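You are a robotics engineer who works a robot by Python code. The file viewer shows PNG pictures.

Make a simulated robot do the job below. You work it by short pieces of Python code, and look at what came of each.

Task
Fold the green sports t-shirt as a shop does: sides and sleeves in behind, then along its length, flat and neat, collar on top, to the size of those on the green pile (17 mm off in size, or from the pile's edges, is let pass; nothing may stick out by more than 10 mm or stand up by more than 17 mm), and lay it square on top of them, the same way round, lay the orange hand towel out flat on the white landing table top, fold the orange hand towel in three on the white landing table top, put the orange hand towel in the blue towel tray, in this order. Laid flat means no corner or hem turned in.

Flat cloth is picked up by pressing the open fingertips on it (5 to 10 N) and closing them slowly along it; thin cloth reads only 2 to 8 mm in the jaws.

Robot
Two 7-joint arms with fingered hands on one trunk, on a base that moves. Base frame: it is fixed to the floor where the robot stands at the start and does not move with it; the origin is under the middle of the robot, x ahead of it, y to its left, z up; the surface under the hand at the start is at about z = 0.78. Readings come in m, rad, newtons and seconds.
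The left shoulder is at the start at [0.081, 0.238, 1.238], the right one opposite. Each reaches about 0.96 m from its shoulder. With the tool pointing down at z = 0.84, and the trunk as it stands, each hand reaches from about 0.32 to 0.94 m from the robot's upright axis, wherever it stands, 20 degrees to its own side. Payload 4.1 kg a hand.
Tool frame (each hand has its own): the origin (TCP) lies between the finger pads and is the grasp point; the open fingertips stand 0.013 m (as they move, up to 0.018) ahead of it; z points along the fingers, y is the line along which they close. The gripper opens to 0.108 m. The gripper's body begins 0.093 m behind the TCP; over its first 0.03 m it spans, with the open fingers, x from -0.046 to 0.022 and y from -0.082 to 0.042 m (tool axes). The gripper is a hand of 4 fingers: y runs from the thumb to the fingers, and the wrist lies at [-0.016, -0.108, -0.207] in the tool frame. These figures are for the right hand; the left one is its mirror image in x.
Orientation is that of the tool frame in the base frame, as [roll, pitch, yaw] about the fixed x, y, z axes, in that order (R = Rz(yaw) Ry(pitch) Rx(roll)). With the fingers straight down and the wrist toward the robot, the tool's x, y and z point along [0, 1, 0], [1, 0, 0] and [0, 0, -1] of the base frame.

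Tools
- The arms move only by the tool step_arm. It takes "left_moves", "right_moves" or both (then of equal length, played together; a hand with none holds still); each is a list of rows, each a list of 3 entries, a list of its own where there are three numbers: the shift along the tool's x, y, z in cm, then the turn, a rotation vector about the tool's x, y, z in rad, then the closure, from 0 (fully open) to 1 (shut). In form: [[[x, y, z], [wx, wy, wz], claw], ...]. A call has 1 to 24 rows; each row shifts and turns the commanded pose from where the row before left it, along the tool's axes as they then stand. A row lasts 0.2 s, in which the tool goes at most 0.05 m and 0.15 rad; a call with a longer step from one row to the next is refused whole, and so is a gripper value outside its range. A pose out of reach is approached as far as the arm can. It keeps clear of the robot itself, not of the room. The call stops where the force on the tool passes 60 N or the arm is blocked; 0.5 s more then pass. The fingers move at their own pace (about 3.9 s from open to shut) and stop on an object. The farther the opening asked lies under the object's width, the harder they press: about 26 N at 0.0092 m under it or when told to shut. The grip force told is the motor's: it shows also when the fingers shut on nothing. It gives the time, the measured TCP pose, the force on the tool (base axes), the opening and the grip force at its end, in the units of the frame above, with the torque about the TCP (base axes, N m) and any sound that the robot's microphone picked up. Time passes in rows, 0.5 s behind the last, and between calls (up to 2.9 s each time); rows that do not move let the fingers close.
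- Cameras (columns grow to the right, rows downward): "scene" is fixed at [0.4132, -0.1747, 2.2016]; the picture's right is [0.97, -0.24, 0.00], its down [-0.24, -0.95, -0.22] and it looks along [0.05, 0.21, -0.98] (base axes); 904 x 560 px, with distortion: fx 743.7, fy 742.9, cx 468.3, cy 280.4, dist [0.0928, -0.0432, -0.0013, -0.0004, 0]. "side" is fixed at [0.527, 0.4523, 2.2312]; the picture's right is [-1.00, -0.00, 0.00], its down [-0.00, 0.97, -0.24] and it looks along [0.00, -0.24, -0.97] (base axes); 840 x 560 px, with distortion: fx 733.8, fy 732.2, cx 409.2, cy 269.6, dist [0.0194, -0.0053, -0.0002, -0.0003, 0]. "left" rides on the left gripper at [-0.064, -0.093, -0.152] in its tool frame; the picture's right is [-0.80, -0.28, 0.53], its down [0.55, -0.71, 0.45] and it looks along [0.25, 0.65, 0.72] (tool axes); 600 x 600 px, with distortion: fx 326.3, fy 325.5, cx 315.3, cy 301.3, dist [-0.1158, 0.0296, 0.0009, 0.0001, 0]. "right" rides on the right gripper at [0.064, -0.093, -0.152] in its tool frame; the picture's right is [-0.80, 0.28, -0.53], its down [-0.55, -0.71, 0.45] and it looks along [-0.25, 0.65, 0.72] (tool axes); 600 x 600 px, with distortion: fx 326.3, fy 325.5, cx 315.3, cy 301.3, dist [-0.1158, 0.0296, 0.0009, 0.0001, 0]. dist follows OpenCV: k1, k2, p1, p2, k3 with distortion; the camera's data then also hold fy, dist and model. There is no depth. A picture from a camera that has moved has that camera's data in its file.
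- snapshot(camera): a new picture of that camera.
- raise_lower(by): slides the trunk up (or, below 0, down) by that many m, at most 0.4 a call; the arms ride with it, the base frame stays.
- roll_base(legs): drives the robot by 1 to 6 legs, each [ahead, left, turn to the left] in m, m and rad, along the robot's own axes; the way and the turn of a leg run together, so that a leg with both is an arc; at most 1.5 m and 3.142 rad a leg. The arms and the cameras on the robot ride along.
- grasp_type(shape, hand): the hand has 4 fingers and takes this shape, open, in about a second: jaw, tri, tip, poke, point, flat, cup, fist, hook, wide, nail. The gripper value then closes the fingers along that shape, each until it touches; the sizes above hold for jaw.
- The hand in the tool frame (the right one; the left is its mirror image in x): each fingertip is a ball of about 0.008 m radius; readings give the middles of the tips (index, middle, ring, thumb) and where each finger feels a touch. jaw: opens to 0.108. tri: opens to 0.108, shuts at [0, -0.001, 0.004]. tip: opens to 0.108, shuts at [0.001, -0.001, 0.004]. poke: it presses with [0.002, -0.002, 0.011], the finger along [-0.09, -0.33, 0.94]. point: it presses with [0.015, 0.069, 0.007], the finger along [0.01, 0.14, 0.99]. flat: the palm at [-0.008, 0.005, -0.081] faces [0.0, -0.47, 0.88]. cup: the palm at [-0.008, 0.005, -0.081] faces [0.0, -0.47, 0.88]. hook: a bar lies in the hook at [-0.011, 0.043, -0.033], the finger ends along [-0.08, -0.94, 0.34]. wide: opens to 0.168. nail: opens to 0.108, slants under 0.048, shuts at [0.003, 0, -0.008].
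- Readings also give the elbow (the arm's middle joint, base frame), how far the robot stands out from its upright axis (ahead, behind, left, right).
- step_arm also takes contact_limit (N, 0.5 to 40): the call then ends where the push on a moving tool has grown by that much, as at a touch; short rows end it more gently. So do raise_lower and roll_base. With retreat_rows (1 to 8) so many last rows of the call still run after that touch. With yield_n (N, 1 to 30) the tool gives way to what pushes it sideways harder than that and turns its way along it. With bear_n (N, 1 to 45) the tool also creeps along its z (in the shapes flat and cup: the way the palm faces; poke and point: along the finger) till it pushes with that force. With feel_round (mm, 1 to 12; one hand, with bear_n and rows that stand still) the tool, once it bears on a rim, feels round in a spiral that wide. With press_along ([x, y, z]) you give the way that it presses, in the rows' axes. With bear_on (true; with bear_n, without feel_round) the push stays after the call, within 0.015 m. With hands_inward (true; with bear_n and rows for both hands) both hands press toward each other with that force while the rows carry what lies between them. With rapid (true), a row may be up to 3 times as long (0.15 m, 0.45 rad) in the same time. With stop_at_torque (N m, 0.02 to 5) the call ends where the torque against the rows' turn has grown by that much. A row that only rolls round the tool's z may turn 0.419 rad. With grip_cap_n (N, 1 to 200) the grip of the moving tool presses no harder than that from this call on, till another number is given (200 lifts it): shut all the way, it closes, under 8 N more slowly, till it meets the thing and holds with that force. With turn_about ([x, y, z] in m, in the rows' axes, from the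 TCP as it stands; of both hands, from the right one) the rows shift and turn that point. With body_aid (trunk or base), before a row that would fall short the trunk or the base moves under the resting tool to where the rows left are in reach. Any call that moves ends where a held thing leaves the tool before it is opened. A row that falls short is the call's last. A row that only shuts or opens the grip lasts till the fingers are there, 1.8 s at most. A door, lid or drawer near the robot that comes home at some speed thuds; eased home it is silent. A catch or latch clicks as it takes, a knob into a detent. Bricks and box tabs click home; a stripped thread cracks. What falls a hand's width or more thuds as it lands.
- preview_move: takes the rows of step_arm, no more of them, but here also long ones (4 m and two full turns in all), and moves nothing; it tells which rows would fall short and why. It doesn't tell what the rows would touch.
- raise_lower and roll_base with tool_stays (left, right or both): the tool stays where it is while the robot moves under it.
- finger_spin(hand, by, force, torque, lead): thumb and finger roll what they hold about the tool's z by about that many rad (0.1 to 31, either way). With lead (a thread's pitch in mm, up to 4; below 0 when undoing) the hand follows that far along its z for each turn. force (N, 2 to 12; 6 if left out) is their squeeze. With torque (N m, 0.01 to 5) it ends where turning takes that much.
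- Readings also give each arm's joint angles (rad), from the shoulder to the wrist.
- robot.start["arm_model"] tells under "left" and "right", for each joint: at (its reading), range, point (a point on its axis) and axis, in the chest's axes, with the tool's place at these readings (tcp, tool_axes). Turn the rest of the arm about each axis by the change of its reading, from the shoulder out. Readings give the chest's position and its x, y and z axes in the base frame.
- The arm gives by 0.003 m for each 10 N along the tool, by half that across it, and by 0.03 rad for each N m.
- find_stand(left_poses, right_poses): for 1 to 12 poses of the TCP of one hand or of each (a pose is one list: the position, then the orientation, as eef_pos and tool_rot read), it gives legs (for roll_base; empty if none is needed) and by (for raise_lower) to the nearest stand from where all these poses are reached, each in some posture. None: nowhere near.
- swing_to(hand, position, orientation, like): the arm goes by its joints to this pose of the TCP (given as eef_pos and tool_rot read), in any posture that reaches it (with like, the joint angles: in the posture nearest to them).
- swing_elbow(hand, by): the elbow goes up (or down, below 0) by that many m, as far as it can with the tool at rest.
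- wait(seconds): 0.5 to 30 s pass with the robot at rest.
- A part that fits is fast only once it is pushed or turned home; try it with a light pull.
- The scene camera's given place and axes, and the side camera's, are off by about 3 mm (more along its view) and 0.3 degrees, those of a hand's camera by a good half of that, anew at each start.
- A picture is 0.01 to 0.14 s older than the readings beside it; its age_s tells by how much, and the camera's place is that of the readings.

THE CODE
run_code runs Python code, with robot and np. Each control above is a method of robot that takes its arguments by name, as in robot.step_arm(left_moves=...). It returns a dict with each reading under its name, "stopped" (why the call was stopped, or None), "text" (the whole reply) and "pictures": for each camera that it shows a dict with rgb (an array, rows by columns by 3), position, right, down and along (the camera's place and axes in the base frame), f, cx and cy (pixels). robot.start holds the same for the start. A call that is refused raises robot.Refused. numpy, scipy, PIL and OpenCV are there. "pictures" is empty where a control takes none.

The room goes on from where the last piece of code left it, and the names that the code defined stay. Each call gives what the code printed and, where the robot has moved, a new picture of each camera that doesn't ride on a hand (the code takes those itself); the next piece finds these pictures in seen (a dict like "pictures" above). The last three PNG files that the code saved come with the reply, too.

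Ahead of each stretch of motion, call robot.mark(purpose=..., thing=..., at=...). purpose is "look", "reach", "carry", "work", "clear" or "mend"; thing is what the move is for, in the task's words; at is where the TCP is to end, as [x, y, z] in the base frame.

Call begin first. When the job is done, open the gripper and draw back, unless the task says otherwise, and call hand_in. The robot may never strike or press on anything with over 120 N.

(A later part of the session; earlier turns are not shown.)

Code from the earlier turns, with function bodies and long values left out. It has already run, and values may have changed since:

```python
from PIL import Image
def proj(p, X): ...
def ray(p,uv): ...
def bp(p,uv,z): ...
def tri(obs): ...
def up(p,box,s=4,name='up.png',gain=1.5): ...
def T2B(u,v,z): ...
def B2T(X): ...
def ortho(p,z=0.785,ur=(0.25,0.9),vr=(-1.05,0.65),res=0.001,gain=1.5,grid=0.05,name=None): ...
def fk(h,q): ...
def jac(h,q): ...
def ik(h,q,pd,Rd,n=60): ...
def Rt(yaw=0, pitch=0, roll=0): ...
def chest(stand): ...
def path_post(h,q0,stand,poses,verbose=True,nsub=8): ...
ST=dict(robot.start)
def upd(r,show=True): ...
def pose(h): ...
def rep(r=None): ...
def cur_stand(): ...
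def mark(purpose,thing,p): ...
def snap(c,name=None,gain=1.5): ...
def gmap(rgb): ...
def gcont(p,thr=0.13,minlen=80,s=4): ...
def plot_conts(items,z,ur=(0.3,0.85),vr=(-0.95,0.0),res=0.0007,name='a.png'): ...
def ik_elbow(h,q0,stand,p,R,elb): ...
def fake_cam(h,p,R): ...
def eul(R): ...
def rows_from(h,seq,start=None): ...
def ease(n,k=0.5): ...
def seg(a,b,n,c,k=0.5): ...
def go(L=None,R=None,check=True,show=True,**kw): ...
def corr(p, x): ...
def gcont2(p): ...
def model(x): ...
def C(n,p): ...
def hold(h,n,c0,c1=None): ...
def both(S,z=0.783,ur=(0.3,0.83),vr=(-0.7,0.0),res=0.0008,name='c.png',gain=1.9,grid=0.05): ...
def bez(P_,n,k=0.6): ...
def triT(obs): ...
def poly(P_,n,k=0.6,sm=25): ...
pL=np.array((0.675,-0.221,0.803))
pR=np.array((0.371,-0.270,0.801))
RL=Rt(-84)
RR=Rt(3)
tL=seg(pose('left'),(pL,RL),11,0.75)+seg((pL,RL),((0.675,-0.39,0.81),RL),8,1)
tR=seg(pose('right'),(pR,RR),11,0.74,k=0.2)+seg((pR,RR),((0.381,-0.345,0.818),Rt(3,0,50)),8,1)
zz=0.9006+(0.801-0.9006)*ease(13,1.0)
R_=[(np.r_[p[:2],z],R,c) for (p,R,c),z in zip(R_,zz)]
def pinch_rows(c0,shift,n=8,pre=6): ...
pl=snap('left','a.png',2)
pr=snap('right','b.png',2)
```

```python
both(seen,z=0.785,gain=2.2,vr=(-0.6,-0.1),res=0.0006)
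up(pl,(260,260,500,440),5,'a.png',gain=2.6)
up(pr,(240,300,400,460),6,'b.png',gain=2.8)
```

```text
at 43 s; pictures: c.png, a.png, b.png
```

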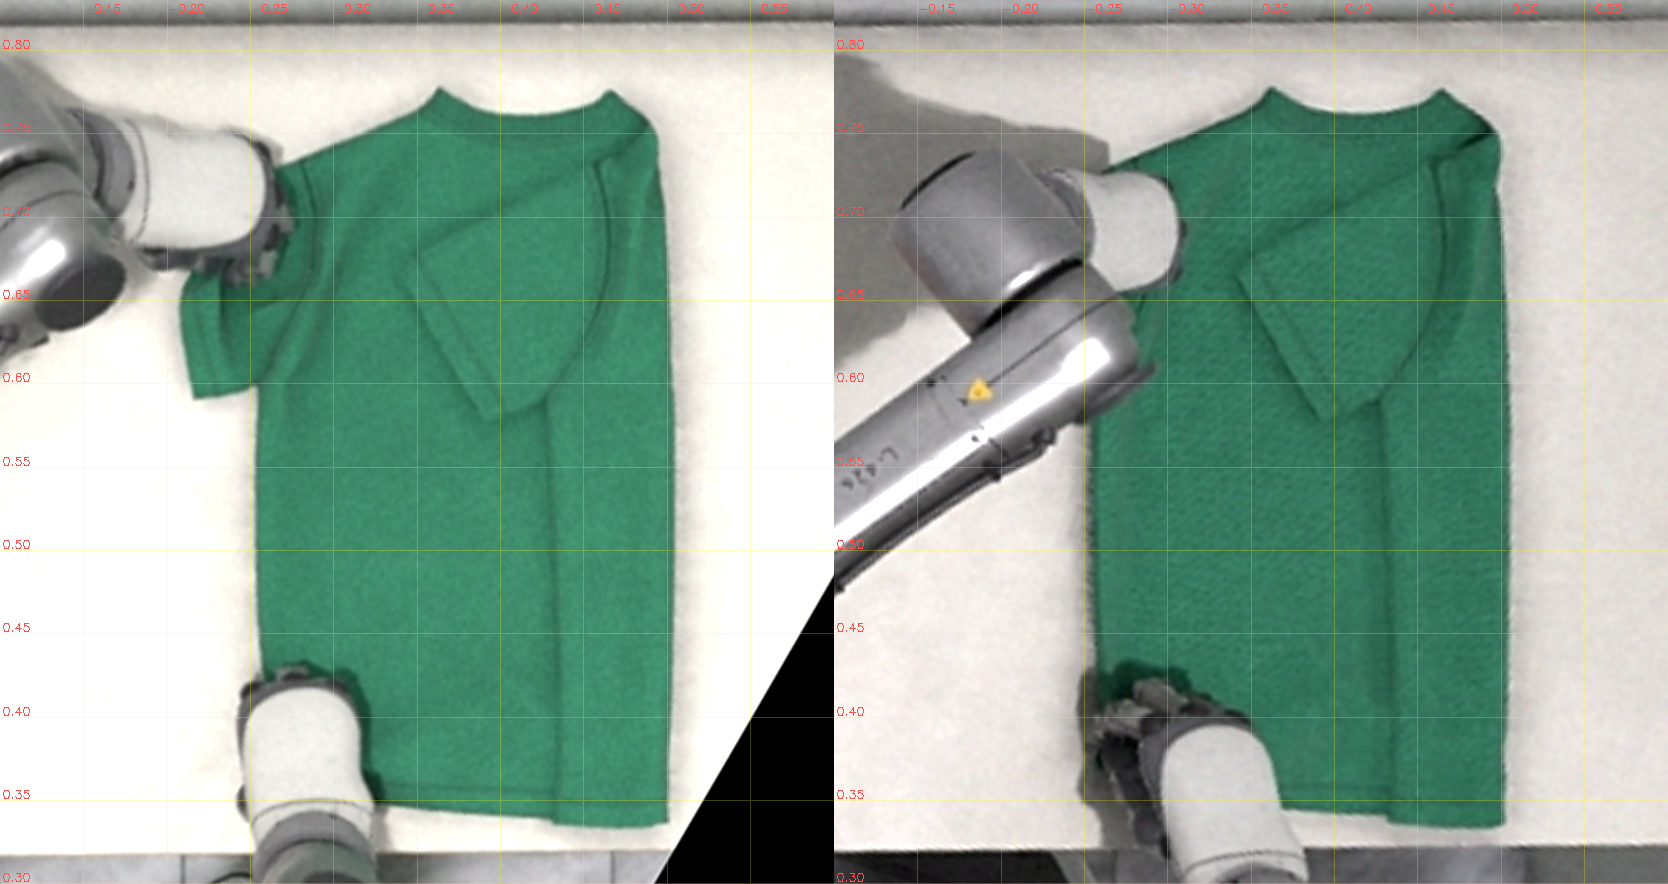

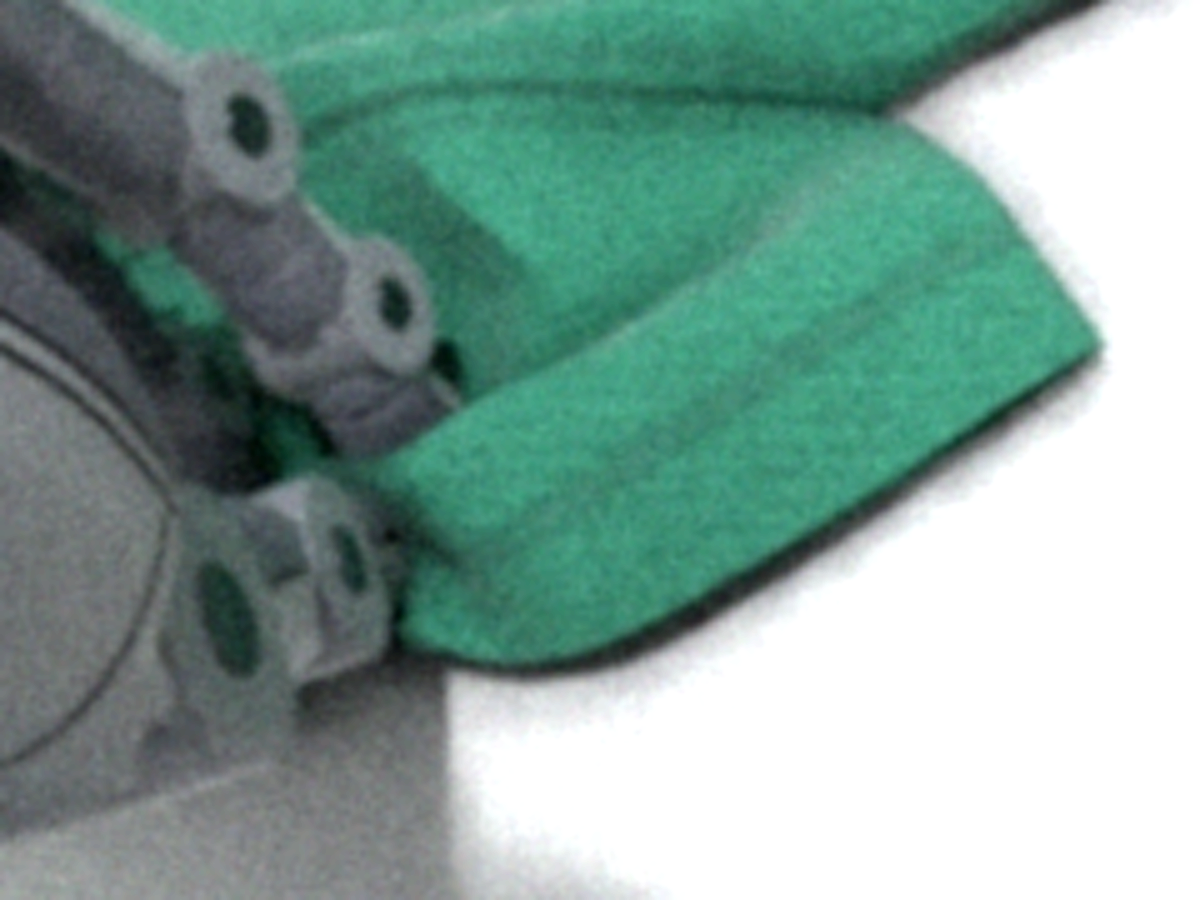

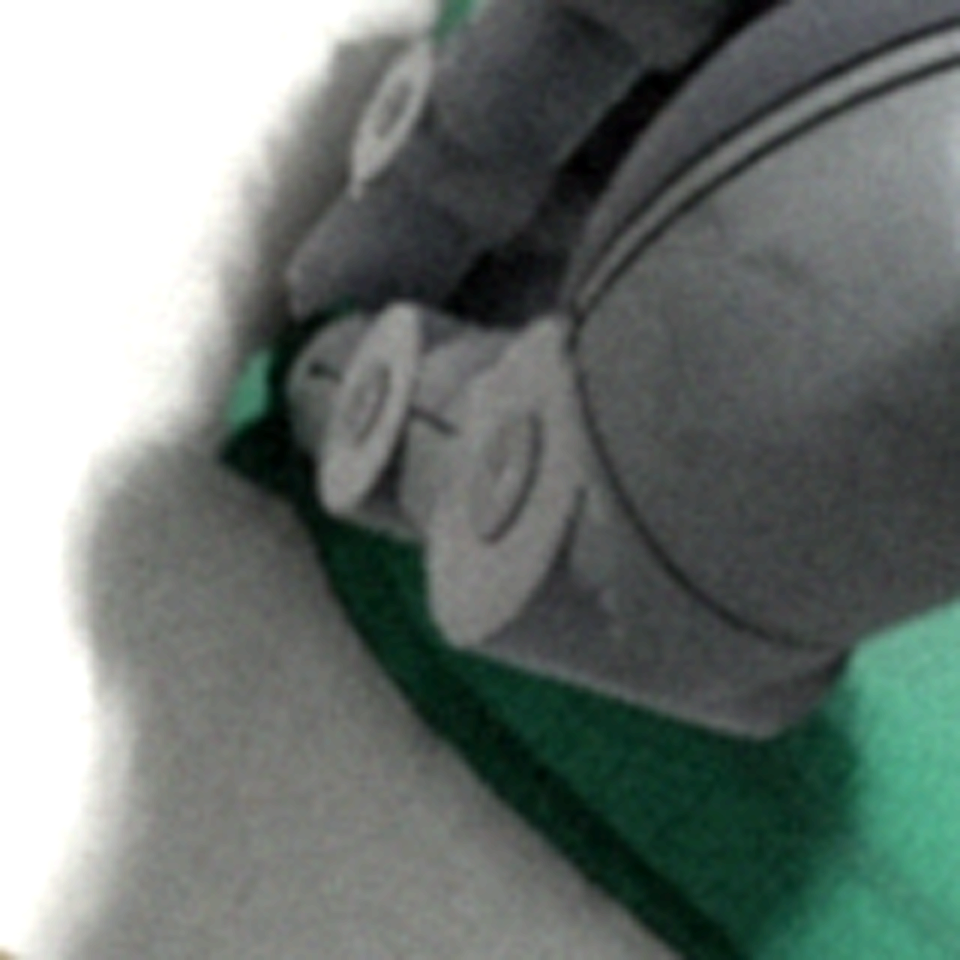

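```python
(pL,RL),(pR,RR)=pose('left'),pose('right')
N=18
aL=poly([pL,(0.677,-0.243,0.825),(0.677,-0.277,0.857),(0.677,-0.312,0.868),(0.677,-0.347,0.852),(0.677,-0.372,0.826),(0.677,-0.380,0.812)],N,k=0.4,sm=30)
aR=poly([pR,(0.379,-0.273,0.810),(0.378,-0.287,0.826),(0.378,-0.306,0.832),(0.378,-0.325,0.828),(0.378,-0.338,0.818)],N,k=0.4,sm=30)
rl=50*np.clip((ease(N,0.4)-0.1)/0.85,0,1)
GL=[(p,RL,1) for p in aL]; GR=[(p,Rt(3,0,a),1) for p,a in zip(aR,rl)]
mark('work','green sports t-shirt',aL[-1])
r=go(L=GL[:9],R=GR[:9])
pl=snap('left','a.png',2);pr=snap('right','b.png',2)
```

```text
left p [ 0.676  -0.2991  0.8607] yaw -84.2 z [-0.  0. -1.] F [-0.2 -0.1  0.9] w 0.0 gf 26.1 elb [0.44 0.05 1.01] q [ 0.67  0.62 -0.57  1.69  1.15 -1.27 -0.41]
right p [ 0.377  -0.2964  0.8264] yaw 3.0 z [-0.02  0.4  -0.92] F [ 1.9  0.6 -0.8] w 0.0 gf 26.2 elb [ 0.08 -0.65  0.89] q [ 0.27  0.41 -1.19  2.28  0.01 -1.33  1.21]
t 45.4 base [-0.001 -0.251] hd -17.0 chest z 1.2352 out [0.72, 0.29, 0.5, 0.43]
{"left joints allow a turn about the tool's z of": [2.793, -2.618], "right joints allow a turn about the tool's z of": [0.873, -3.491]}
at 45 s; pictures: scene, side, a.png, b.png
```

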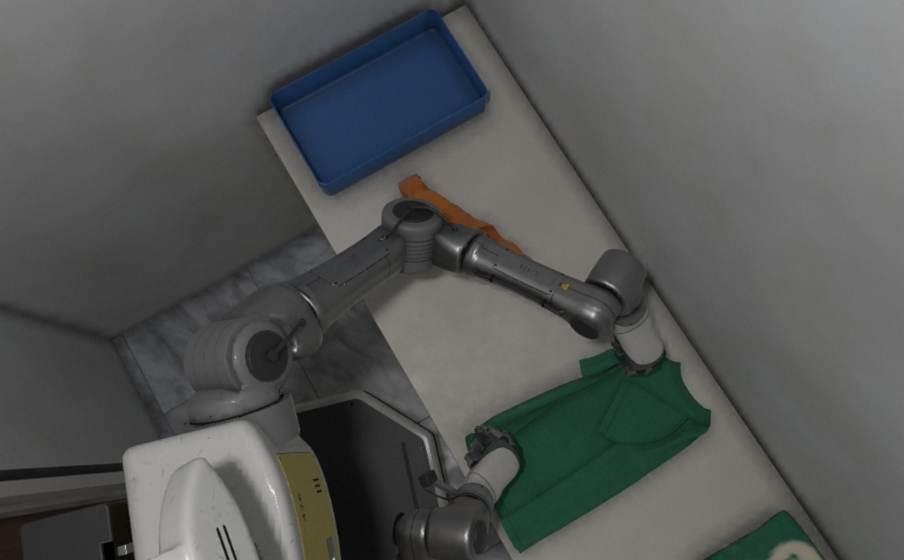

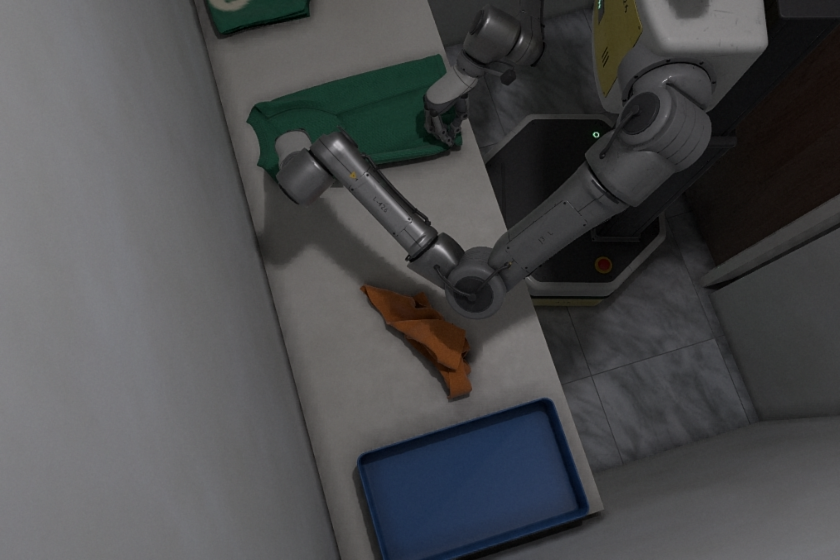

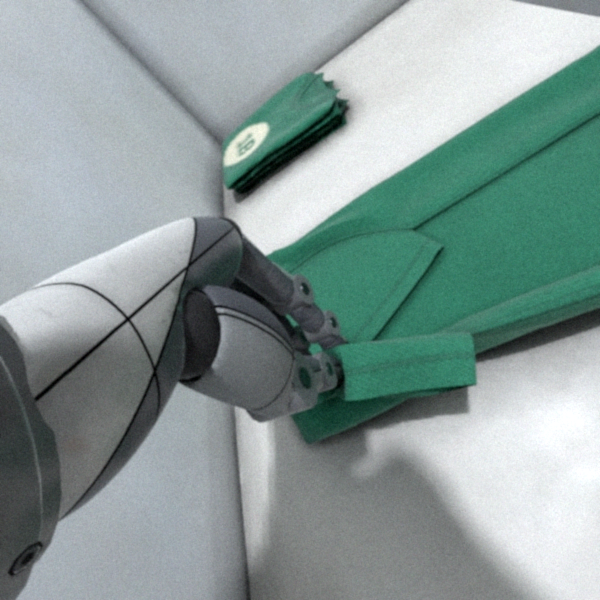

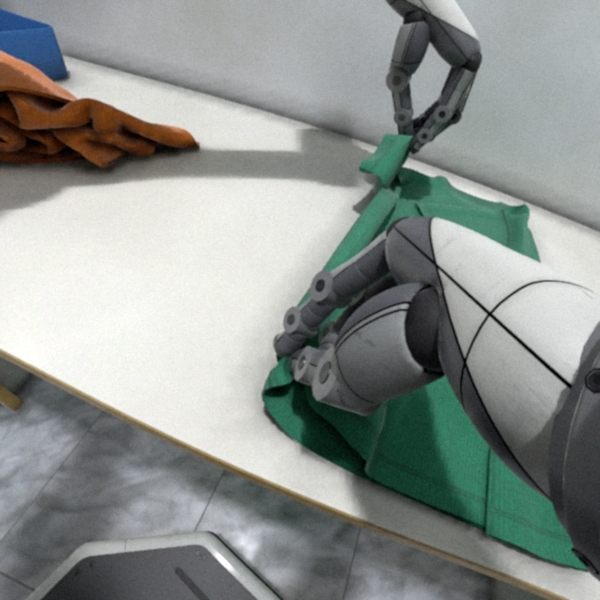

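```python
print(ST['left_fingertips'],ST['right_fingertips'])
both(seen,z=0.785,gain=2.2,vr=(-0.6,-0.1),res=0.0006)
up(pr,(320,100,480,260),6,'a.png',gain=2.6)
up(pr,(230,300,450,520),5,'b.png',gain=3)
```

```text
[[-0.0118, 0.0101, 0.0045], [0.0098, 0.007, 0.0031], [0.0266, 0.0017, 0.0005], [-0.0022, -0.0002, 0.0016]] [[0.0159, 0.0065, 0.0039], [-0.0107, 0.0078, 0.0036], [-0.027, 0.0031, 0.0009], [0.0028, 0.0, 0.0004]]
at 45 s; pictures: c.png, a.png, b.png
```

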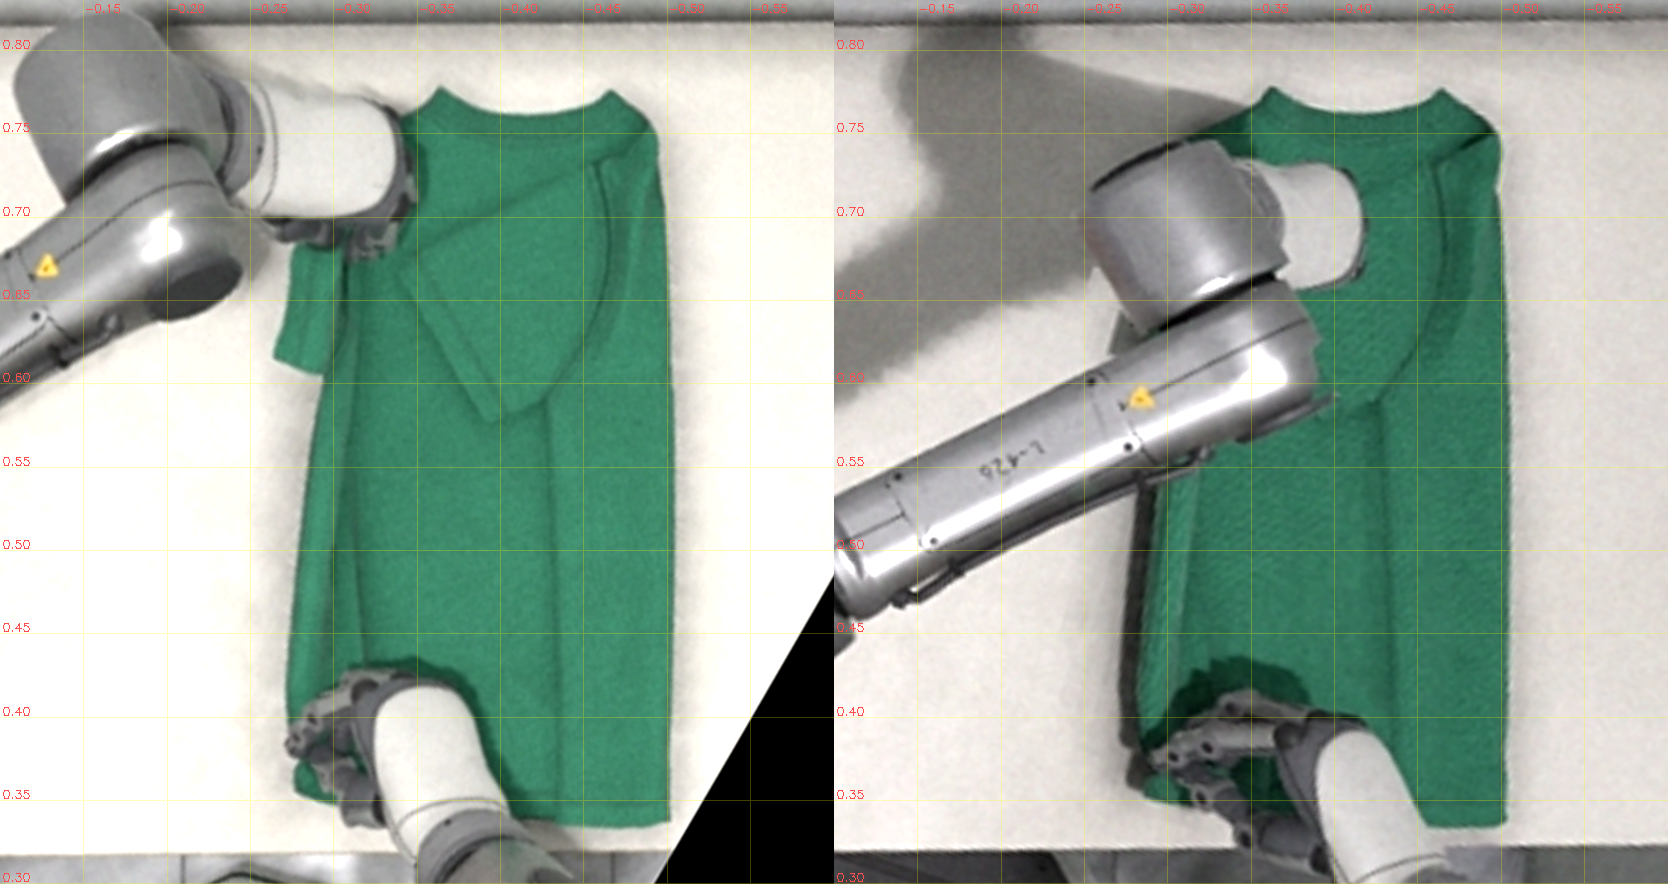

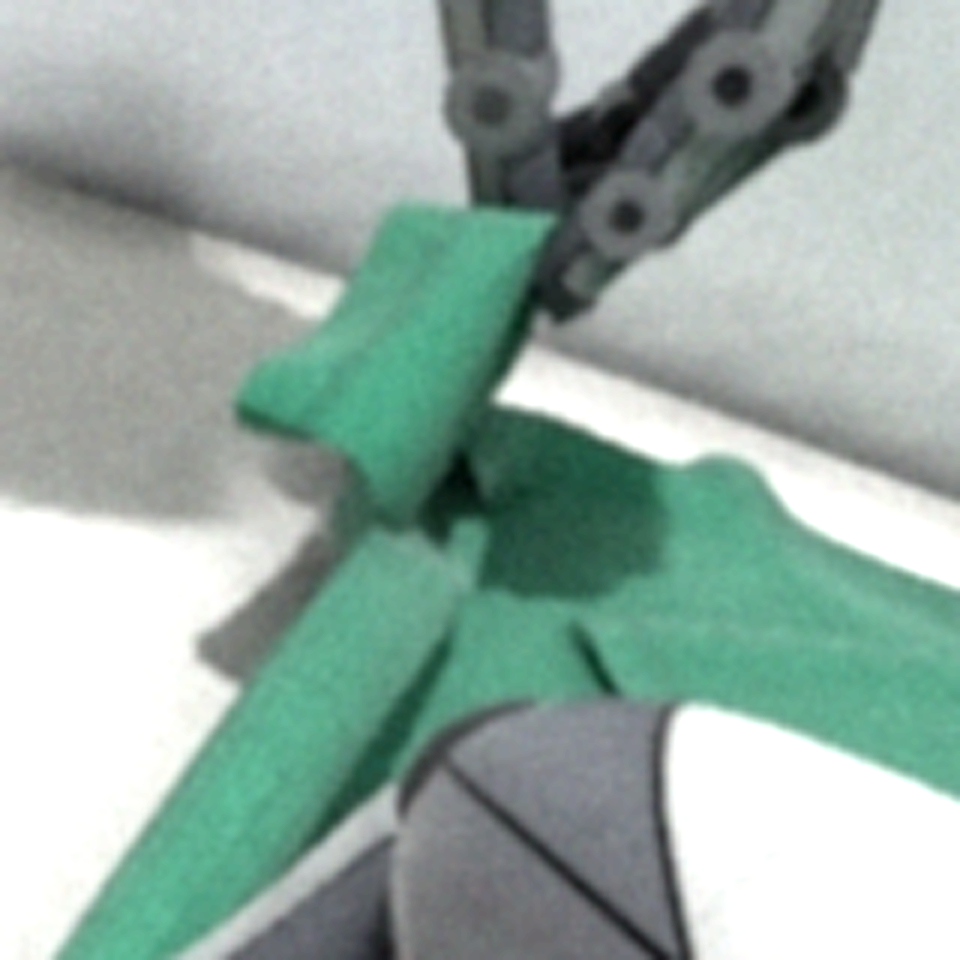

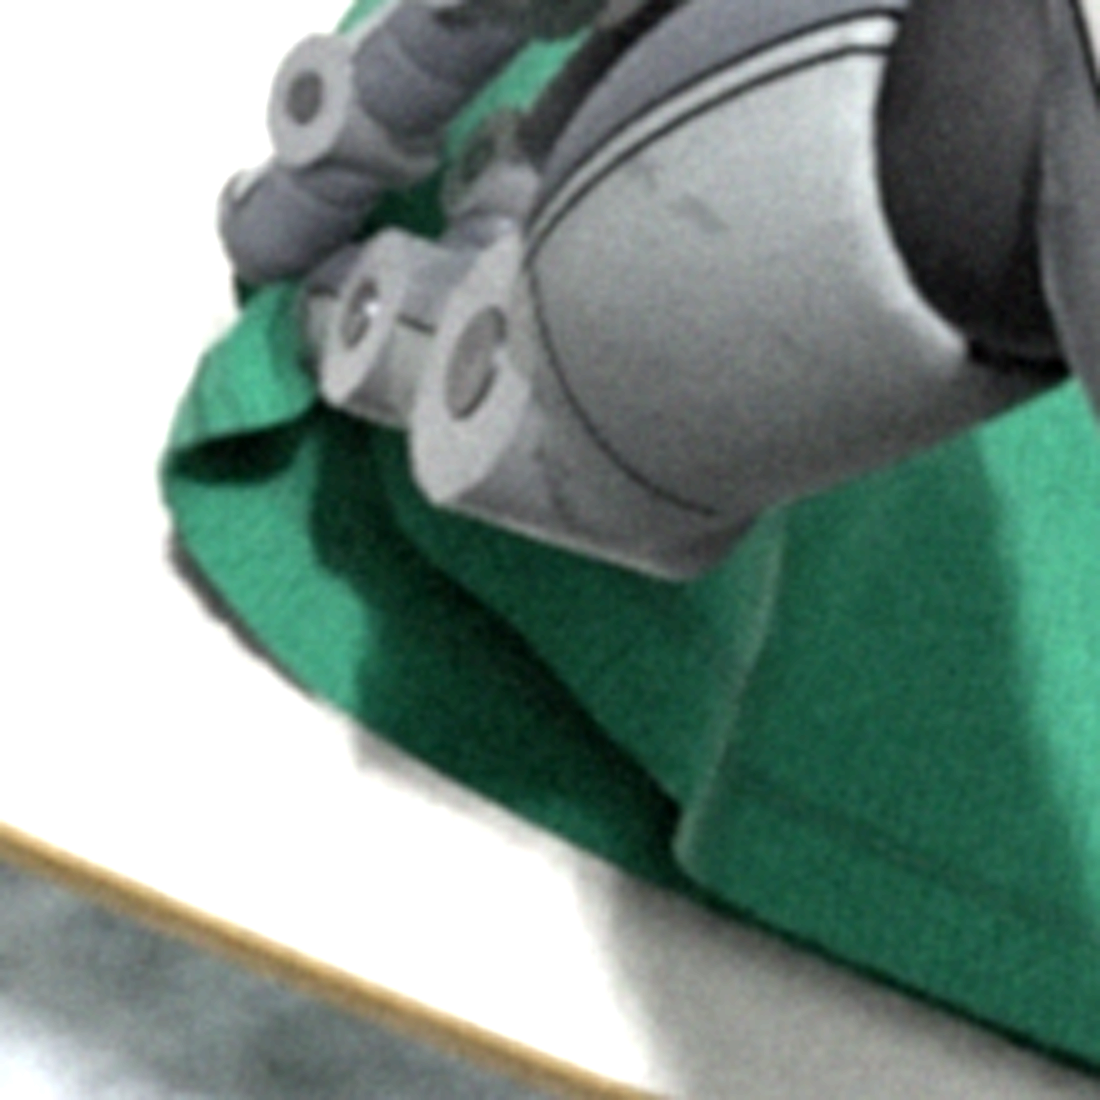

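```python
(pL,RL),(pR,RR)=pose('left'),pose('right')
N=10
aL=poly([pL,(0.676,-0.325,0.864),(0.676,-0.355,0.848),(0.676,-0.378,0.828),(0.676,-0.388,0.816)],N,k=0.6,sm=30)
aR=poly([pR,(0.376,-0.315,0.832),(0.375,-0.340,0.829),(0.375,-0.365,0.818)],N,k=0.6,sm=30)
rl=24+(45-24)*ease(N,0.6)
mark('work','green sports t-shirt',aL[-1])
r=go(L=[(p,RL,1) for p in aL],R=[(p,Rt(3,0,a),1) for p,a in zip(aR,rl)])
pl=snap('left',None,2);pr=snap('right',None,2)
Image.fromarray(np.clip(np.hstack([pl['rgb'],pr['rgb']])*2.2,0,255).astype(np.uint8)).save('a.png')
S={n:snap(n) for n in('scene','side')}
both(S,z=0.787,gain=2.2,vr=(-0.6,-0.1),res=0.0006)
```

```text
left p [ 0.6759 -0.3888  0.8161] yaw -84.2 z [-0.  0. -1.] F [-0.7 -0.4 -0.3] w 0.0 gf 26.3 elb [ 0.45 -0.03  1.  ] q [ 0.74  0.43 -0.68  1.48  1.04 -1.17 -0.41]
right p [ 0.3746 -0.3647  0.8183] yaw 2.8 z [-0.03  0.71 -0.71] F [ 1.7 -0.4  0.8] w 0.0 gf 26.0 elb [ 0.   -0.73  0.93] q [ 0.13  0.69 -0.98  2.27  0.38 -0.74  1.15]
t 48.7 base [-0.001 -0.251] hd -17.0 chest z 1.2352 out [0.74, 0.29, 0.43, 0.54]
{"left joints allow a turn about the tool's z of": [1.222, -3.142], "right joints allow a turn about the tool's z of": [1.92, -4.712]}
at 49 s; pictures: scene, side, a.png, c.png
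```

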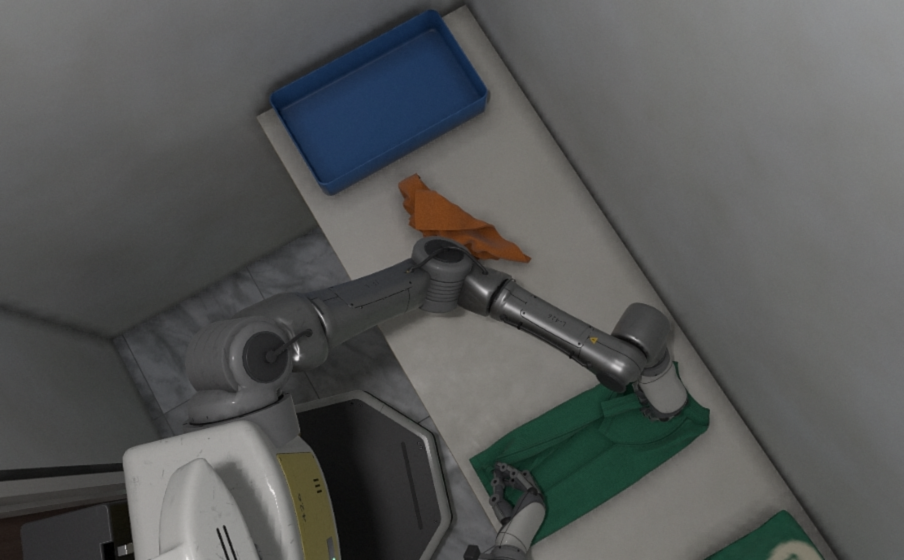

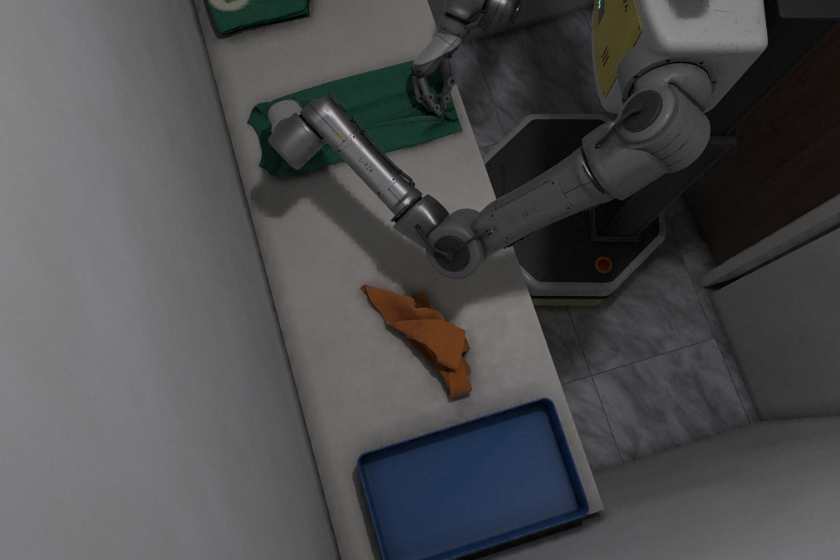

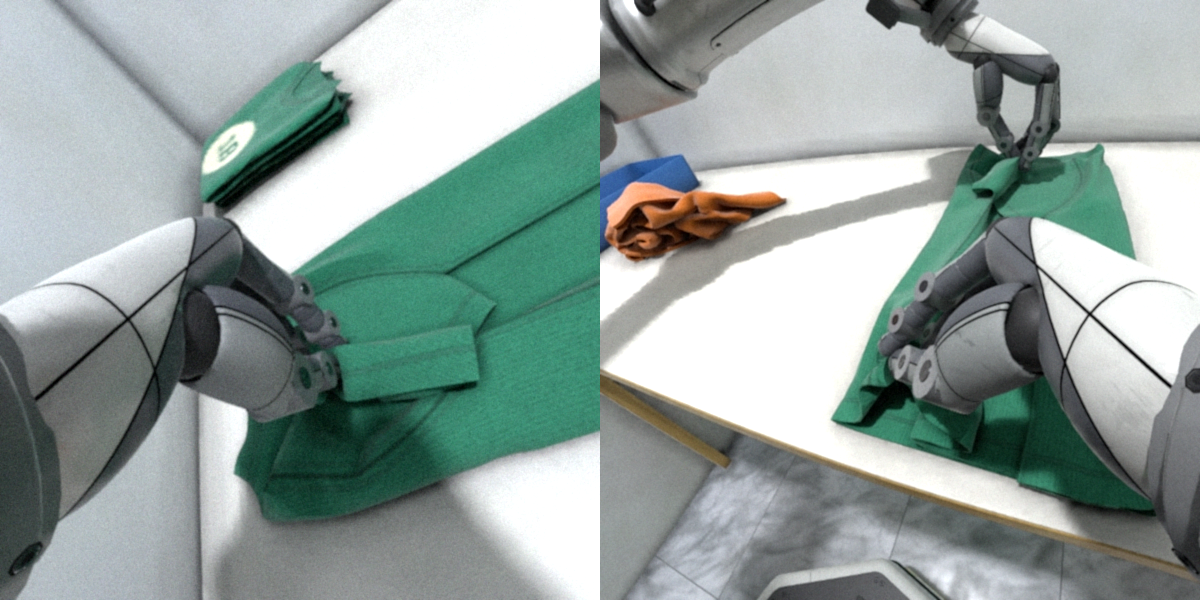

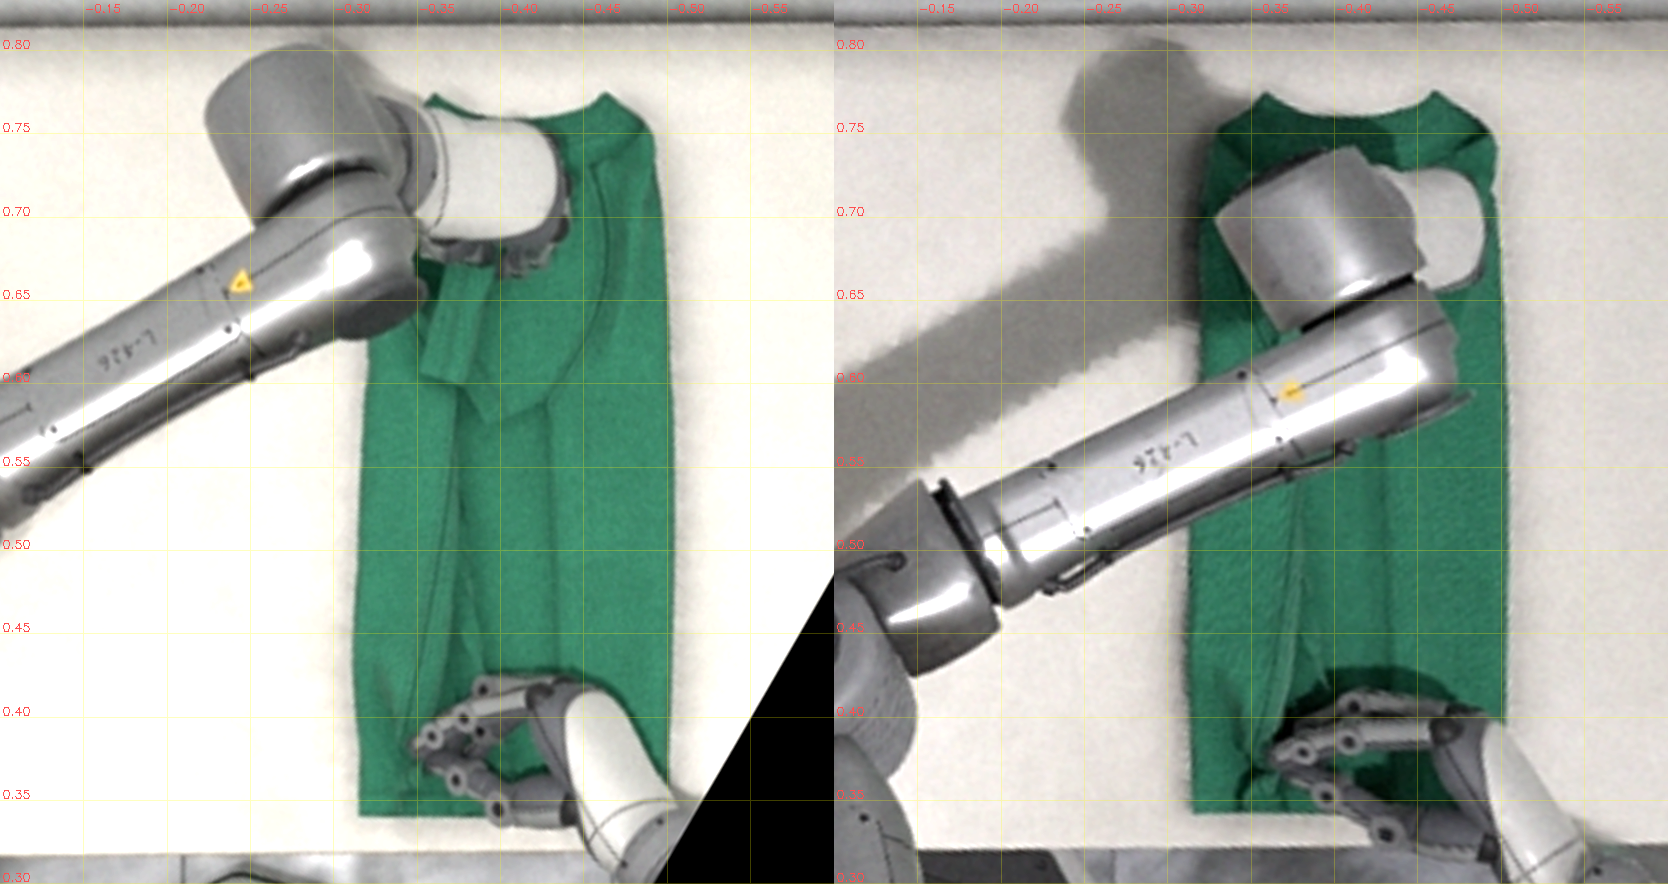

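```python
up(pr,(215,320,455,520),5,'a.png',gain=3.2)
up(pr,(330,110,530,240),6,'b.png',gain=2.8)
up(pl,(220,260,520,540),4,'c.png',gain=2.8)
```

```text
at 49 s; pictures: a.png, b.png, c.png
```

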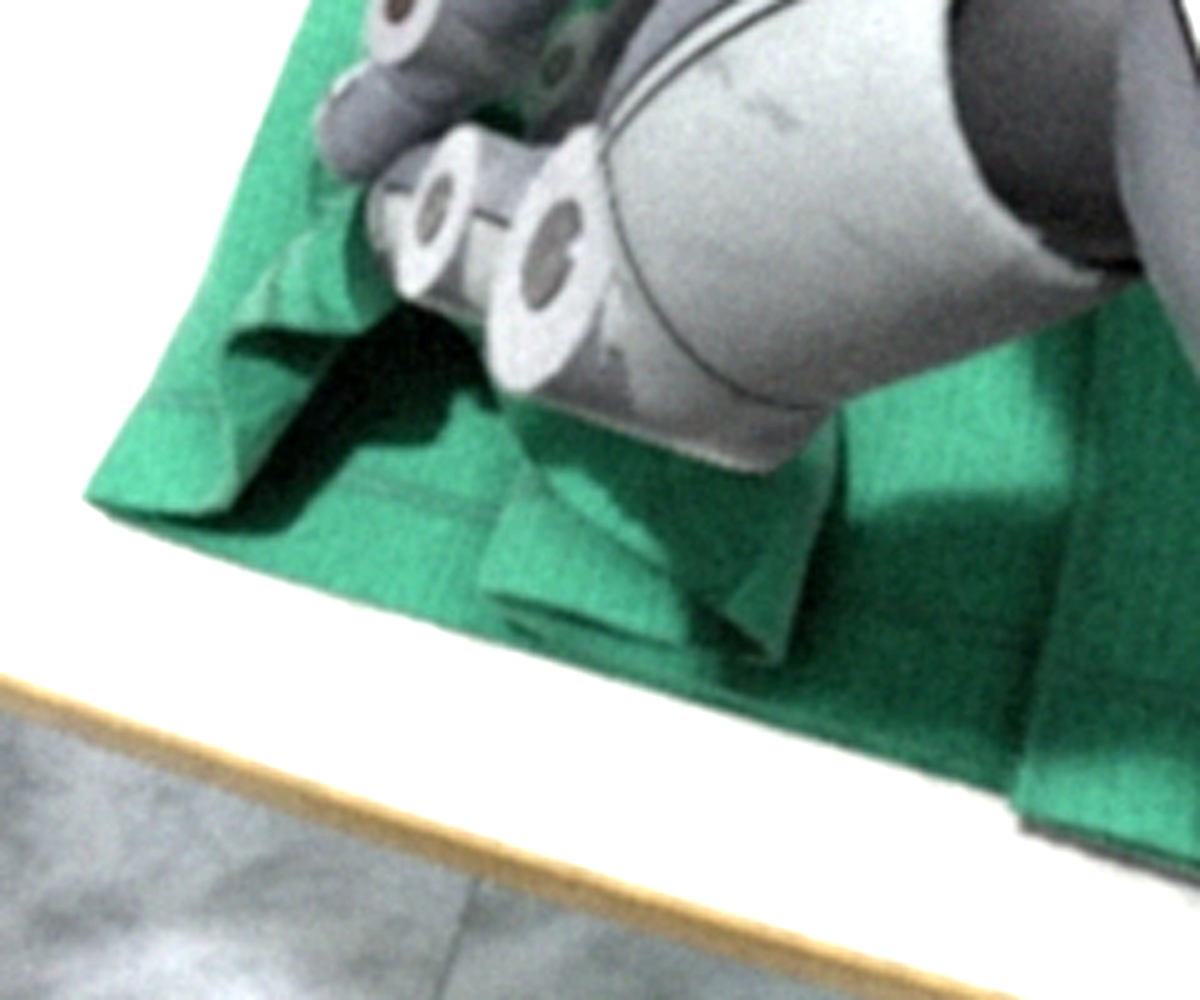

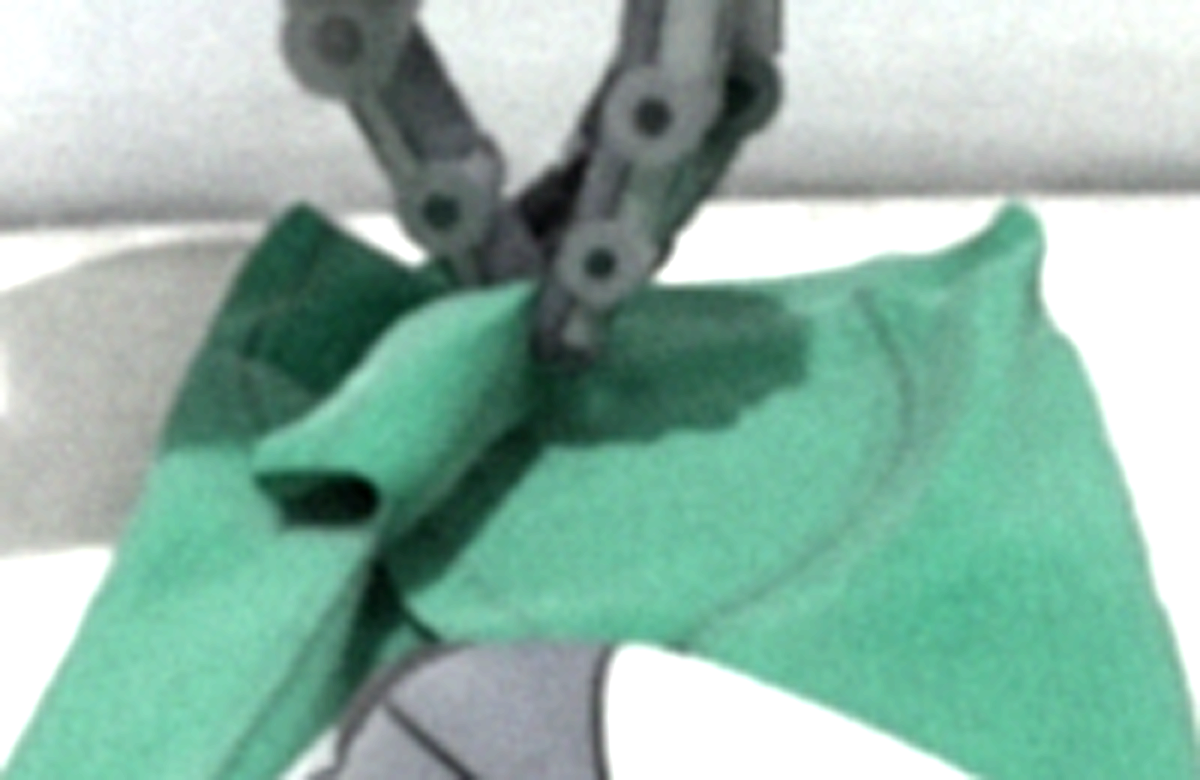

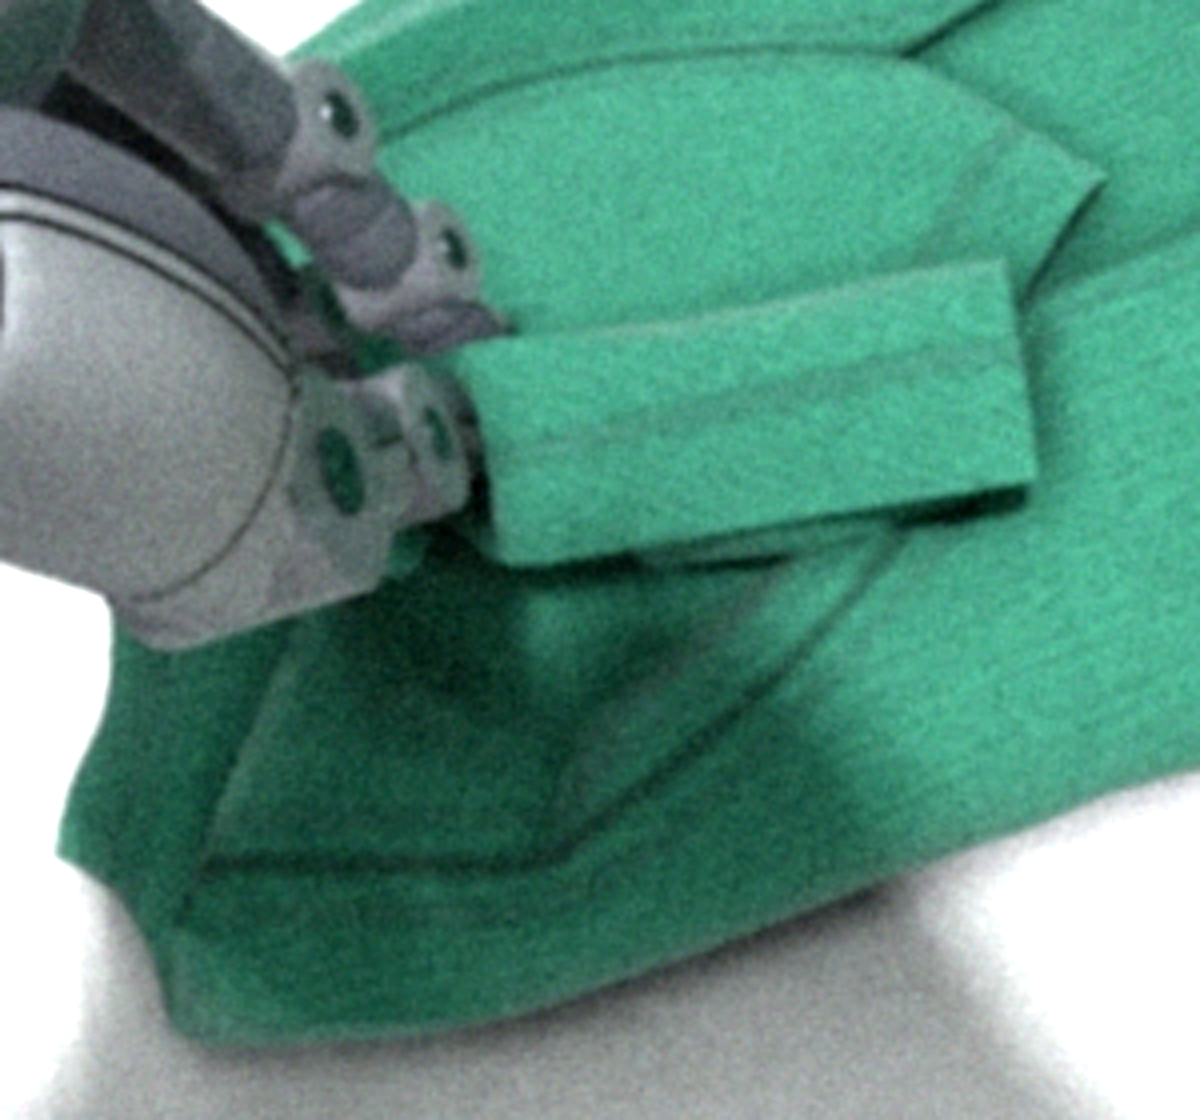

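```python
(pL,RL),(pR,RR)=pose('left'),pose('right')
mark('work','green sports t-shirt',(0.676,-0.379,0.809))
eL=(np.array((0.678,-0.379,0.809)),RL); eR=(np.array((0.372,-0.378,0.811)),Rt(3,0,28))
L=seg((pL,RL),eL,4,1); R=seg((pR,RR),eR,4,1)
for i,c in enumerate([0.93,0.88,0.82,0.76,0.72,0.72]):
    L.append((eL[0]+[0,-0.0022*(i+1),0],RL,c)); R.append((eR[0]+[-0.001*(i+1),0,0],eR[1],c))
r=go(L=L,R=R)
pl=snap('left',None,2);pr=snap('right',None,2)
Image.fromarray(np.clip(np.hstack([pl['rgb'],pr['rgb']])*2.2,0,255).astype(np.uint8)).save('a.png')
S={n:snap(n) for n in('scene','side')}
both(S,z=0.787,gain=2.2,vr=(-0.6,-0.1),res=0.0006)
```

```text
left p [ 0.6786 -0.3921  0.8085] yaw -84.2 z [-0.  0. -1.] F [-1.9  0.2  0.1] w 0.0283 gf 0.0 elb [ 0.45 -0.03  1.  ] q [ 0.75  0.42 -0.69  1.44  1.04 -1.16 -0.42]
right p [ 0.3665 -0.3779  0.8102] yaw 2.9 z [-0.02  0.47 -0.88] F [ 2.  -1.2 -0.9] w 0.028 gf 0.0 elb [ 0.02 -0.72  0.92] q [ 0.18  0.66 -1.06  2.33  0.16 -1.06  1.16]
t 51.2 base [-0.001 -0.251] hd -17.0 chest z 1.2351 out [0.75, 0.29, 0.42, 0.53]
{"left joints allow a turn about the tool's z of": [1.047, -2.967], "right joints allow a turn about the tool's z of": [1.047, -4.538]}
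at 51 s; pictures: scene, side, a.png, c.png
```

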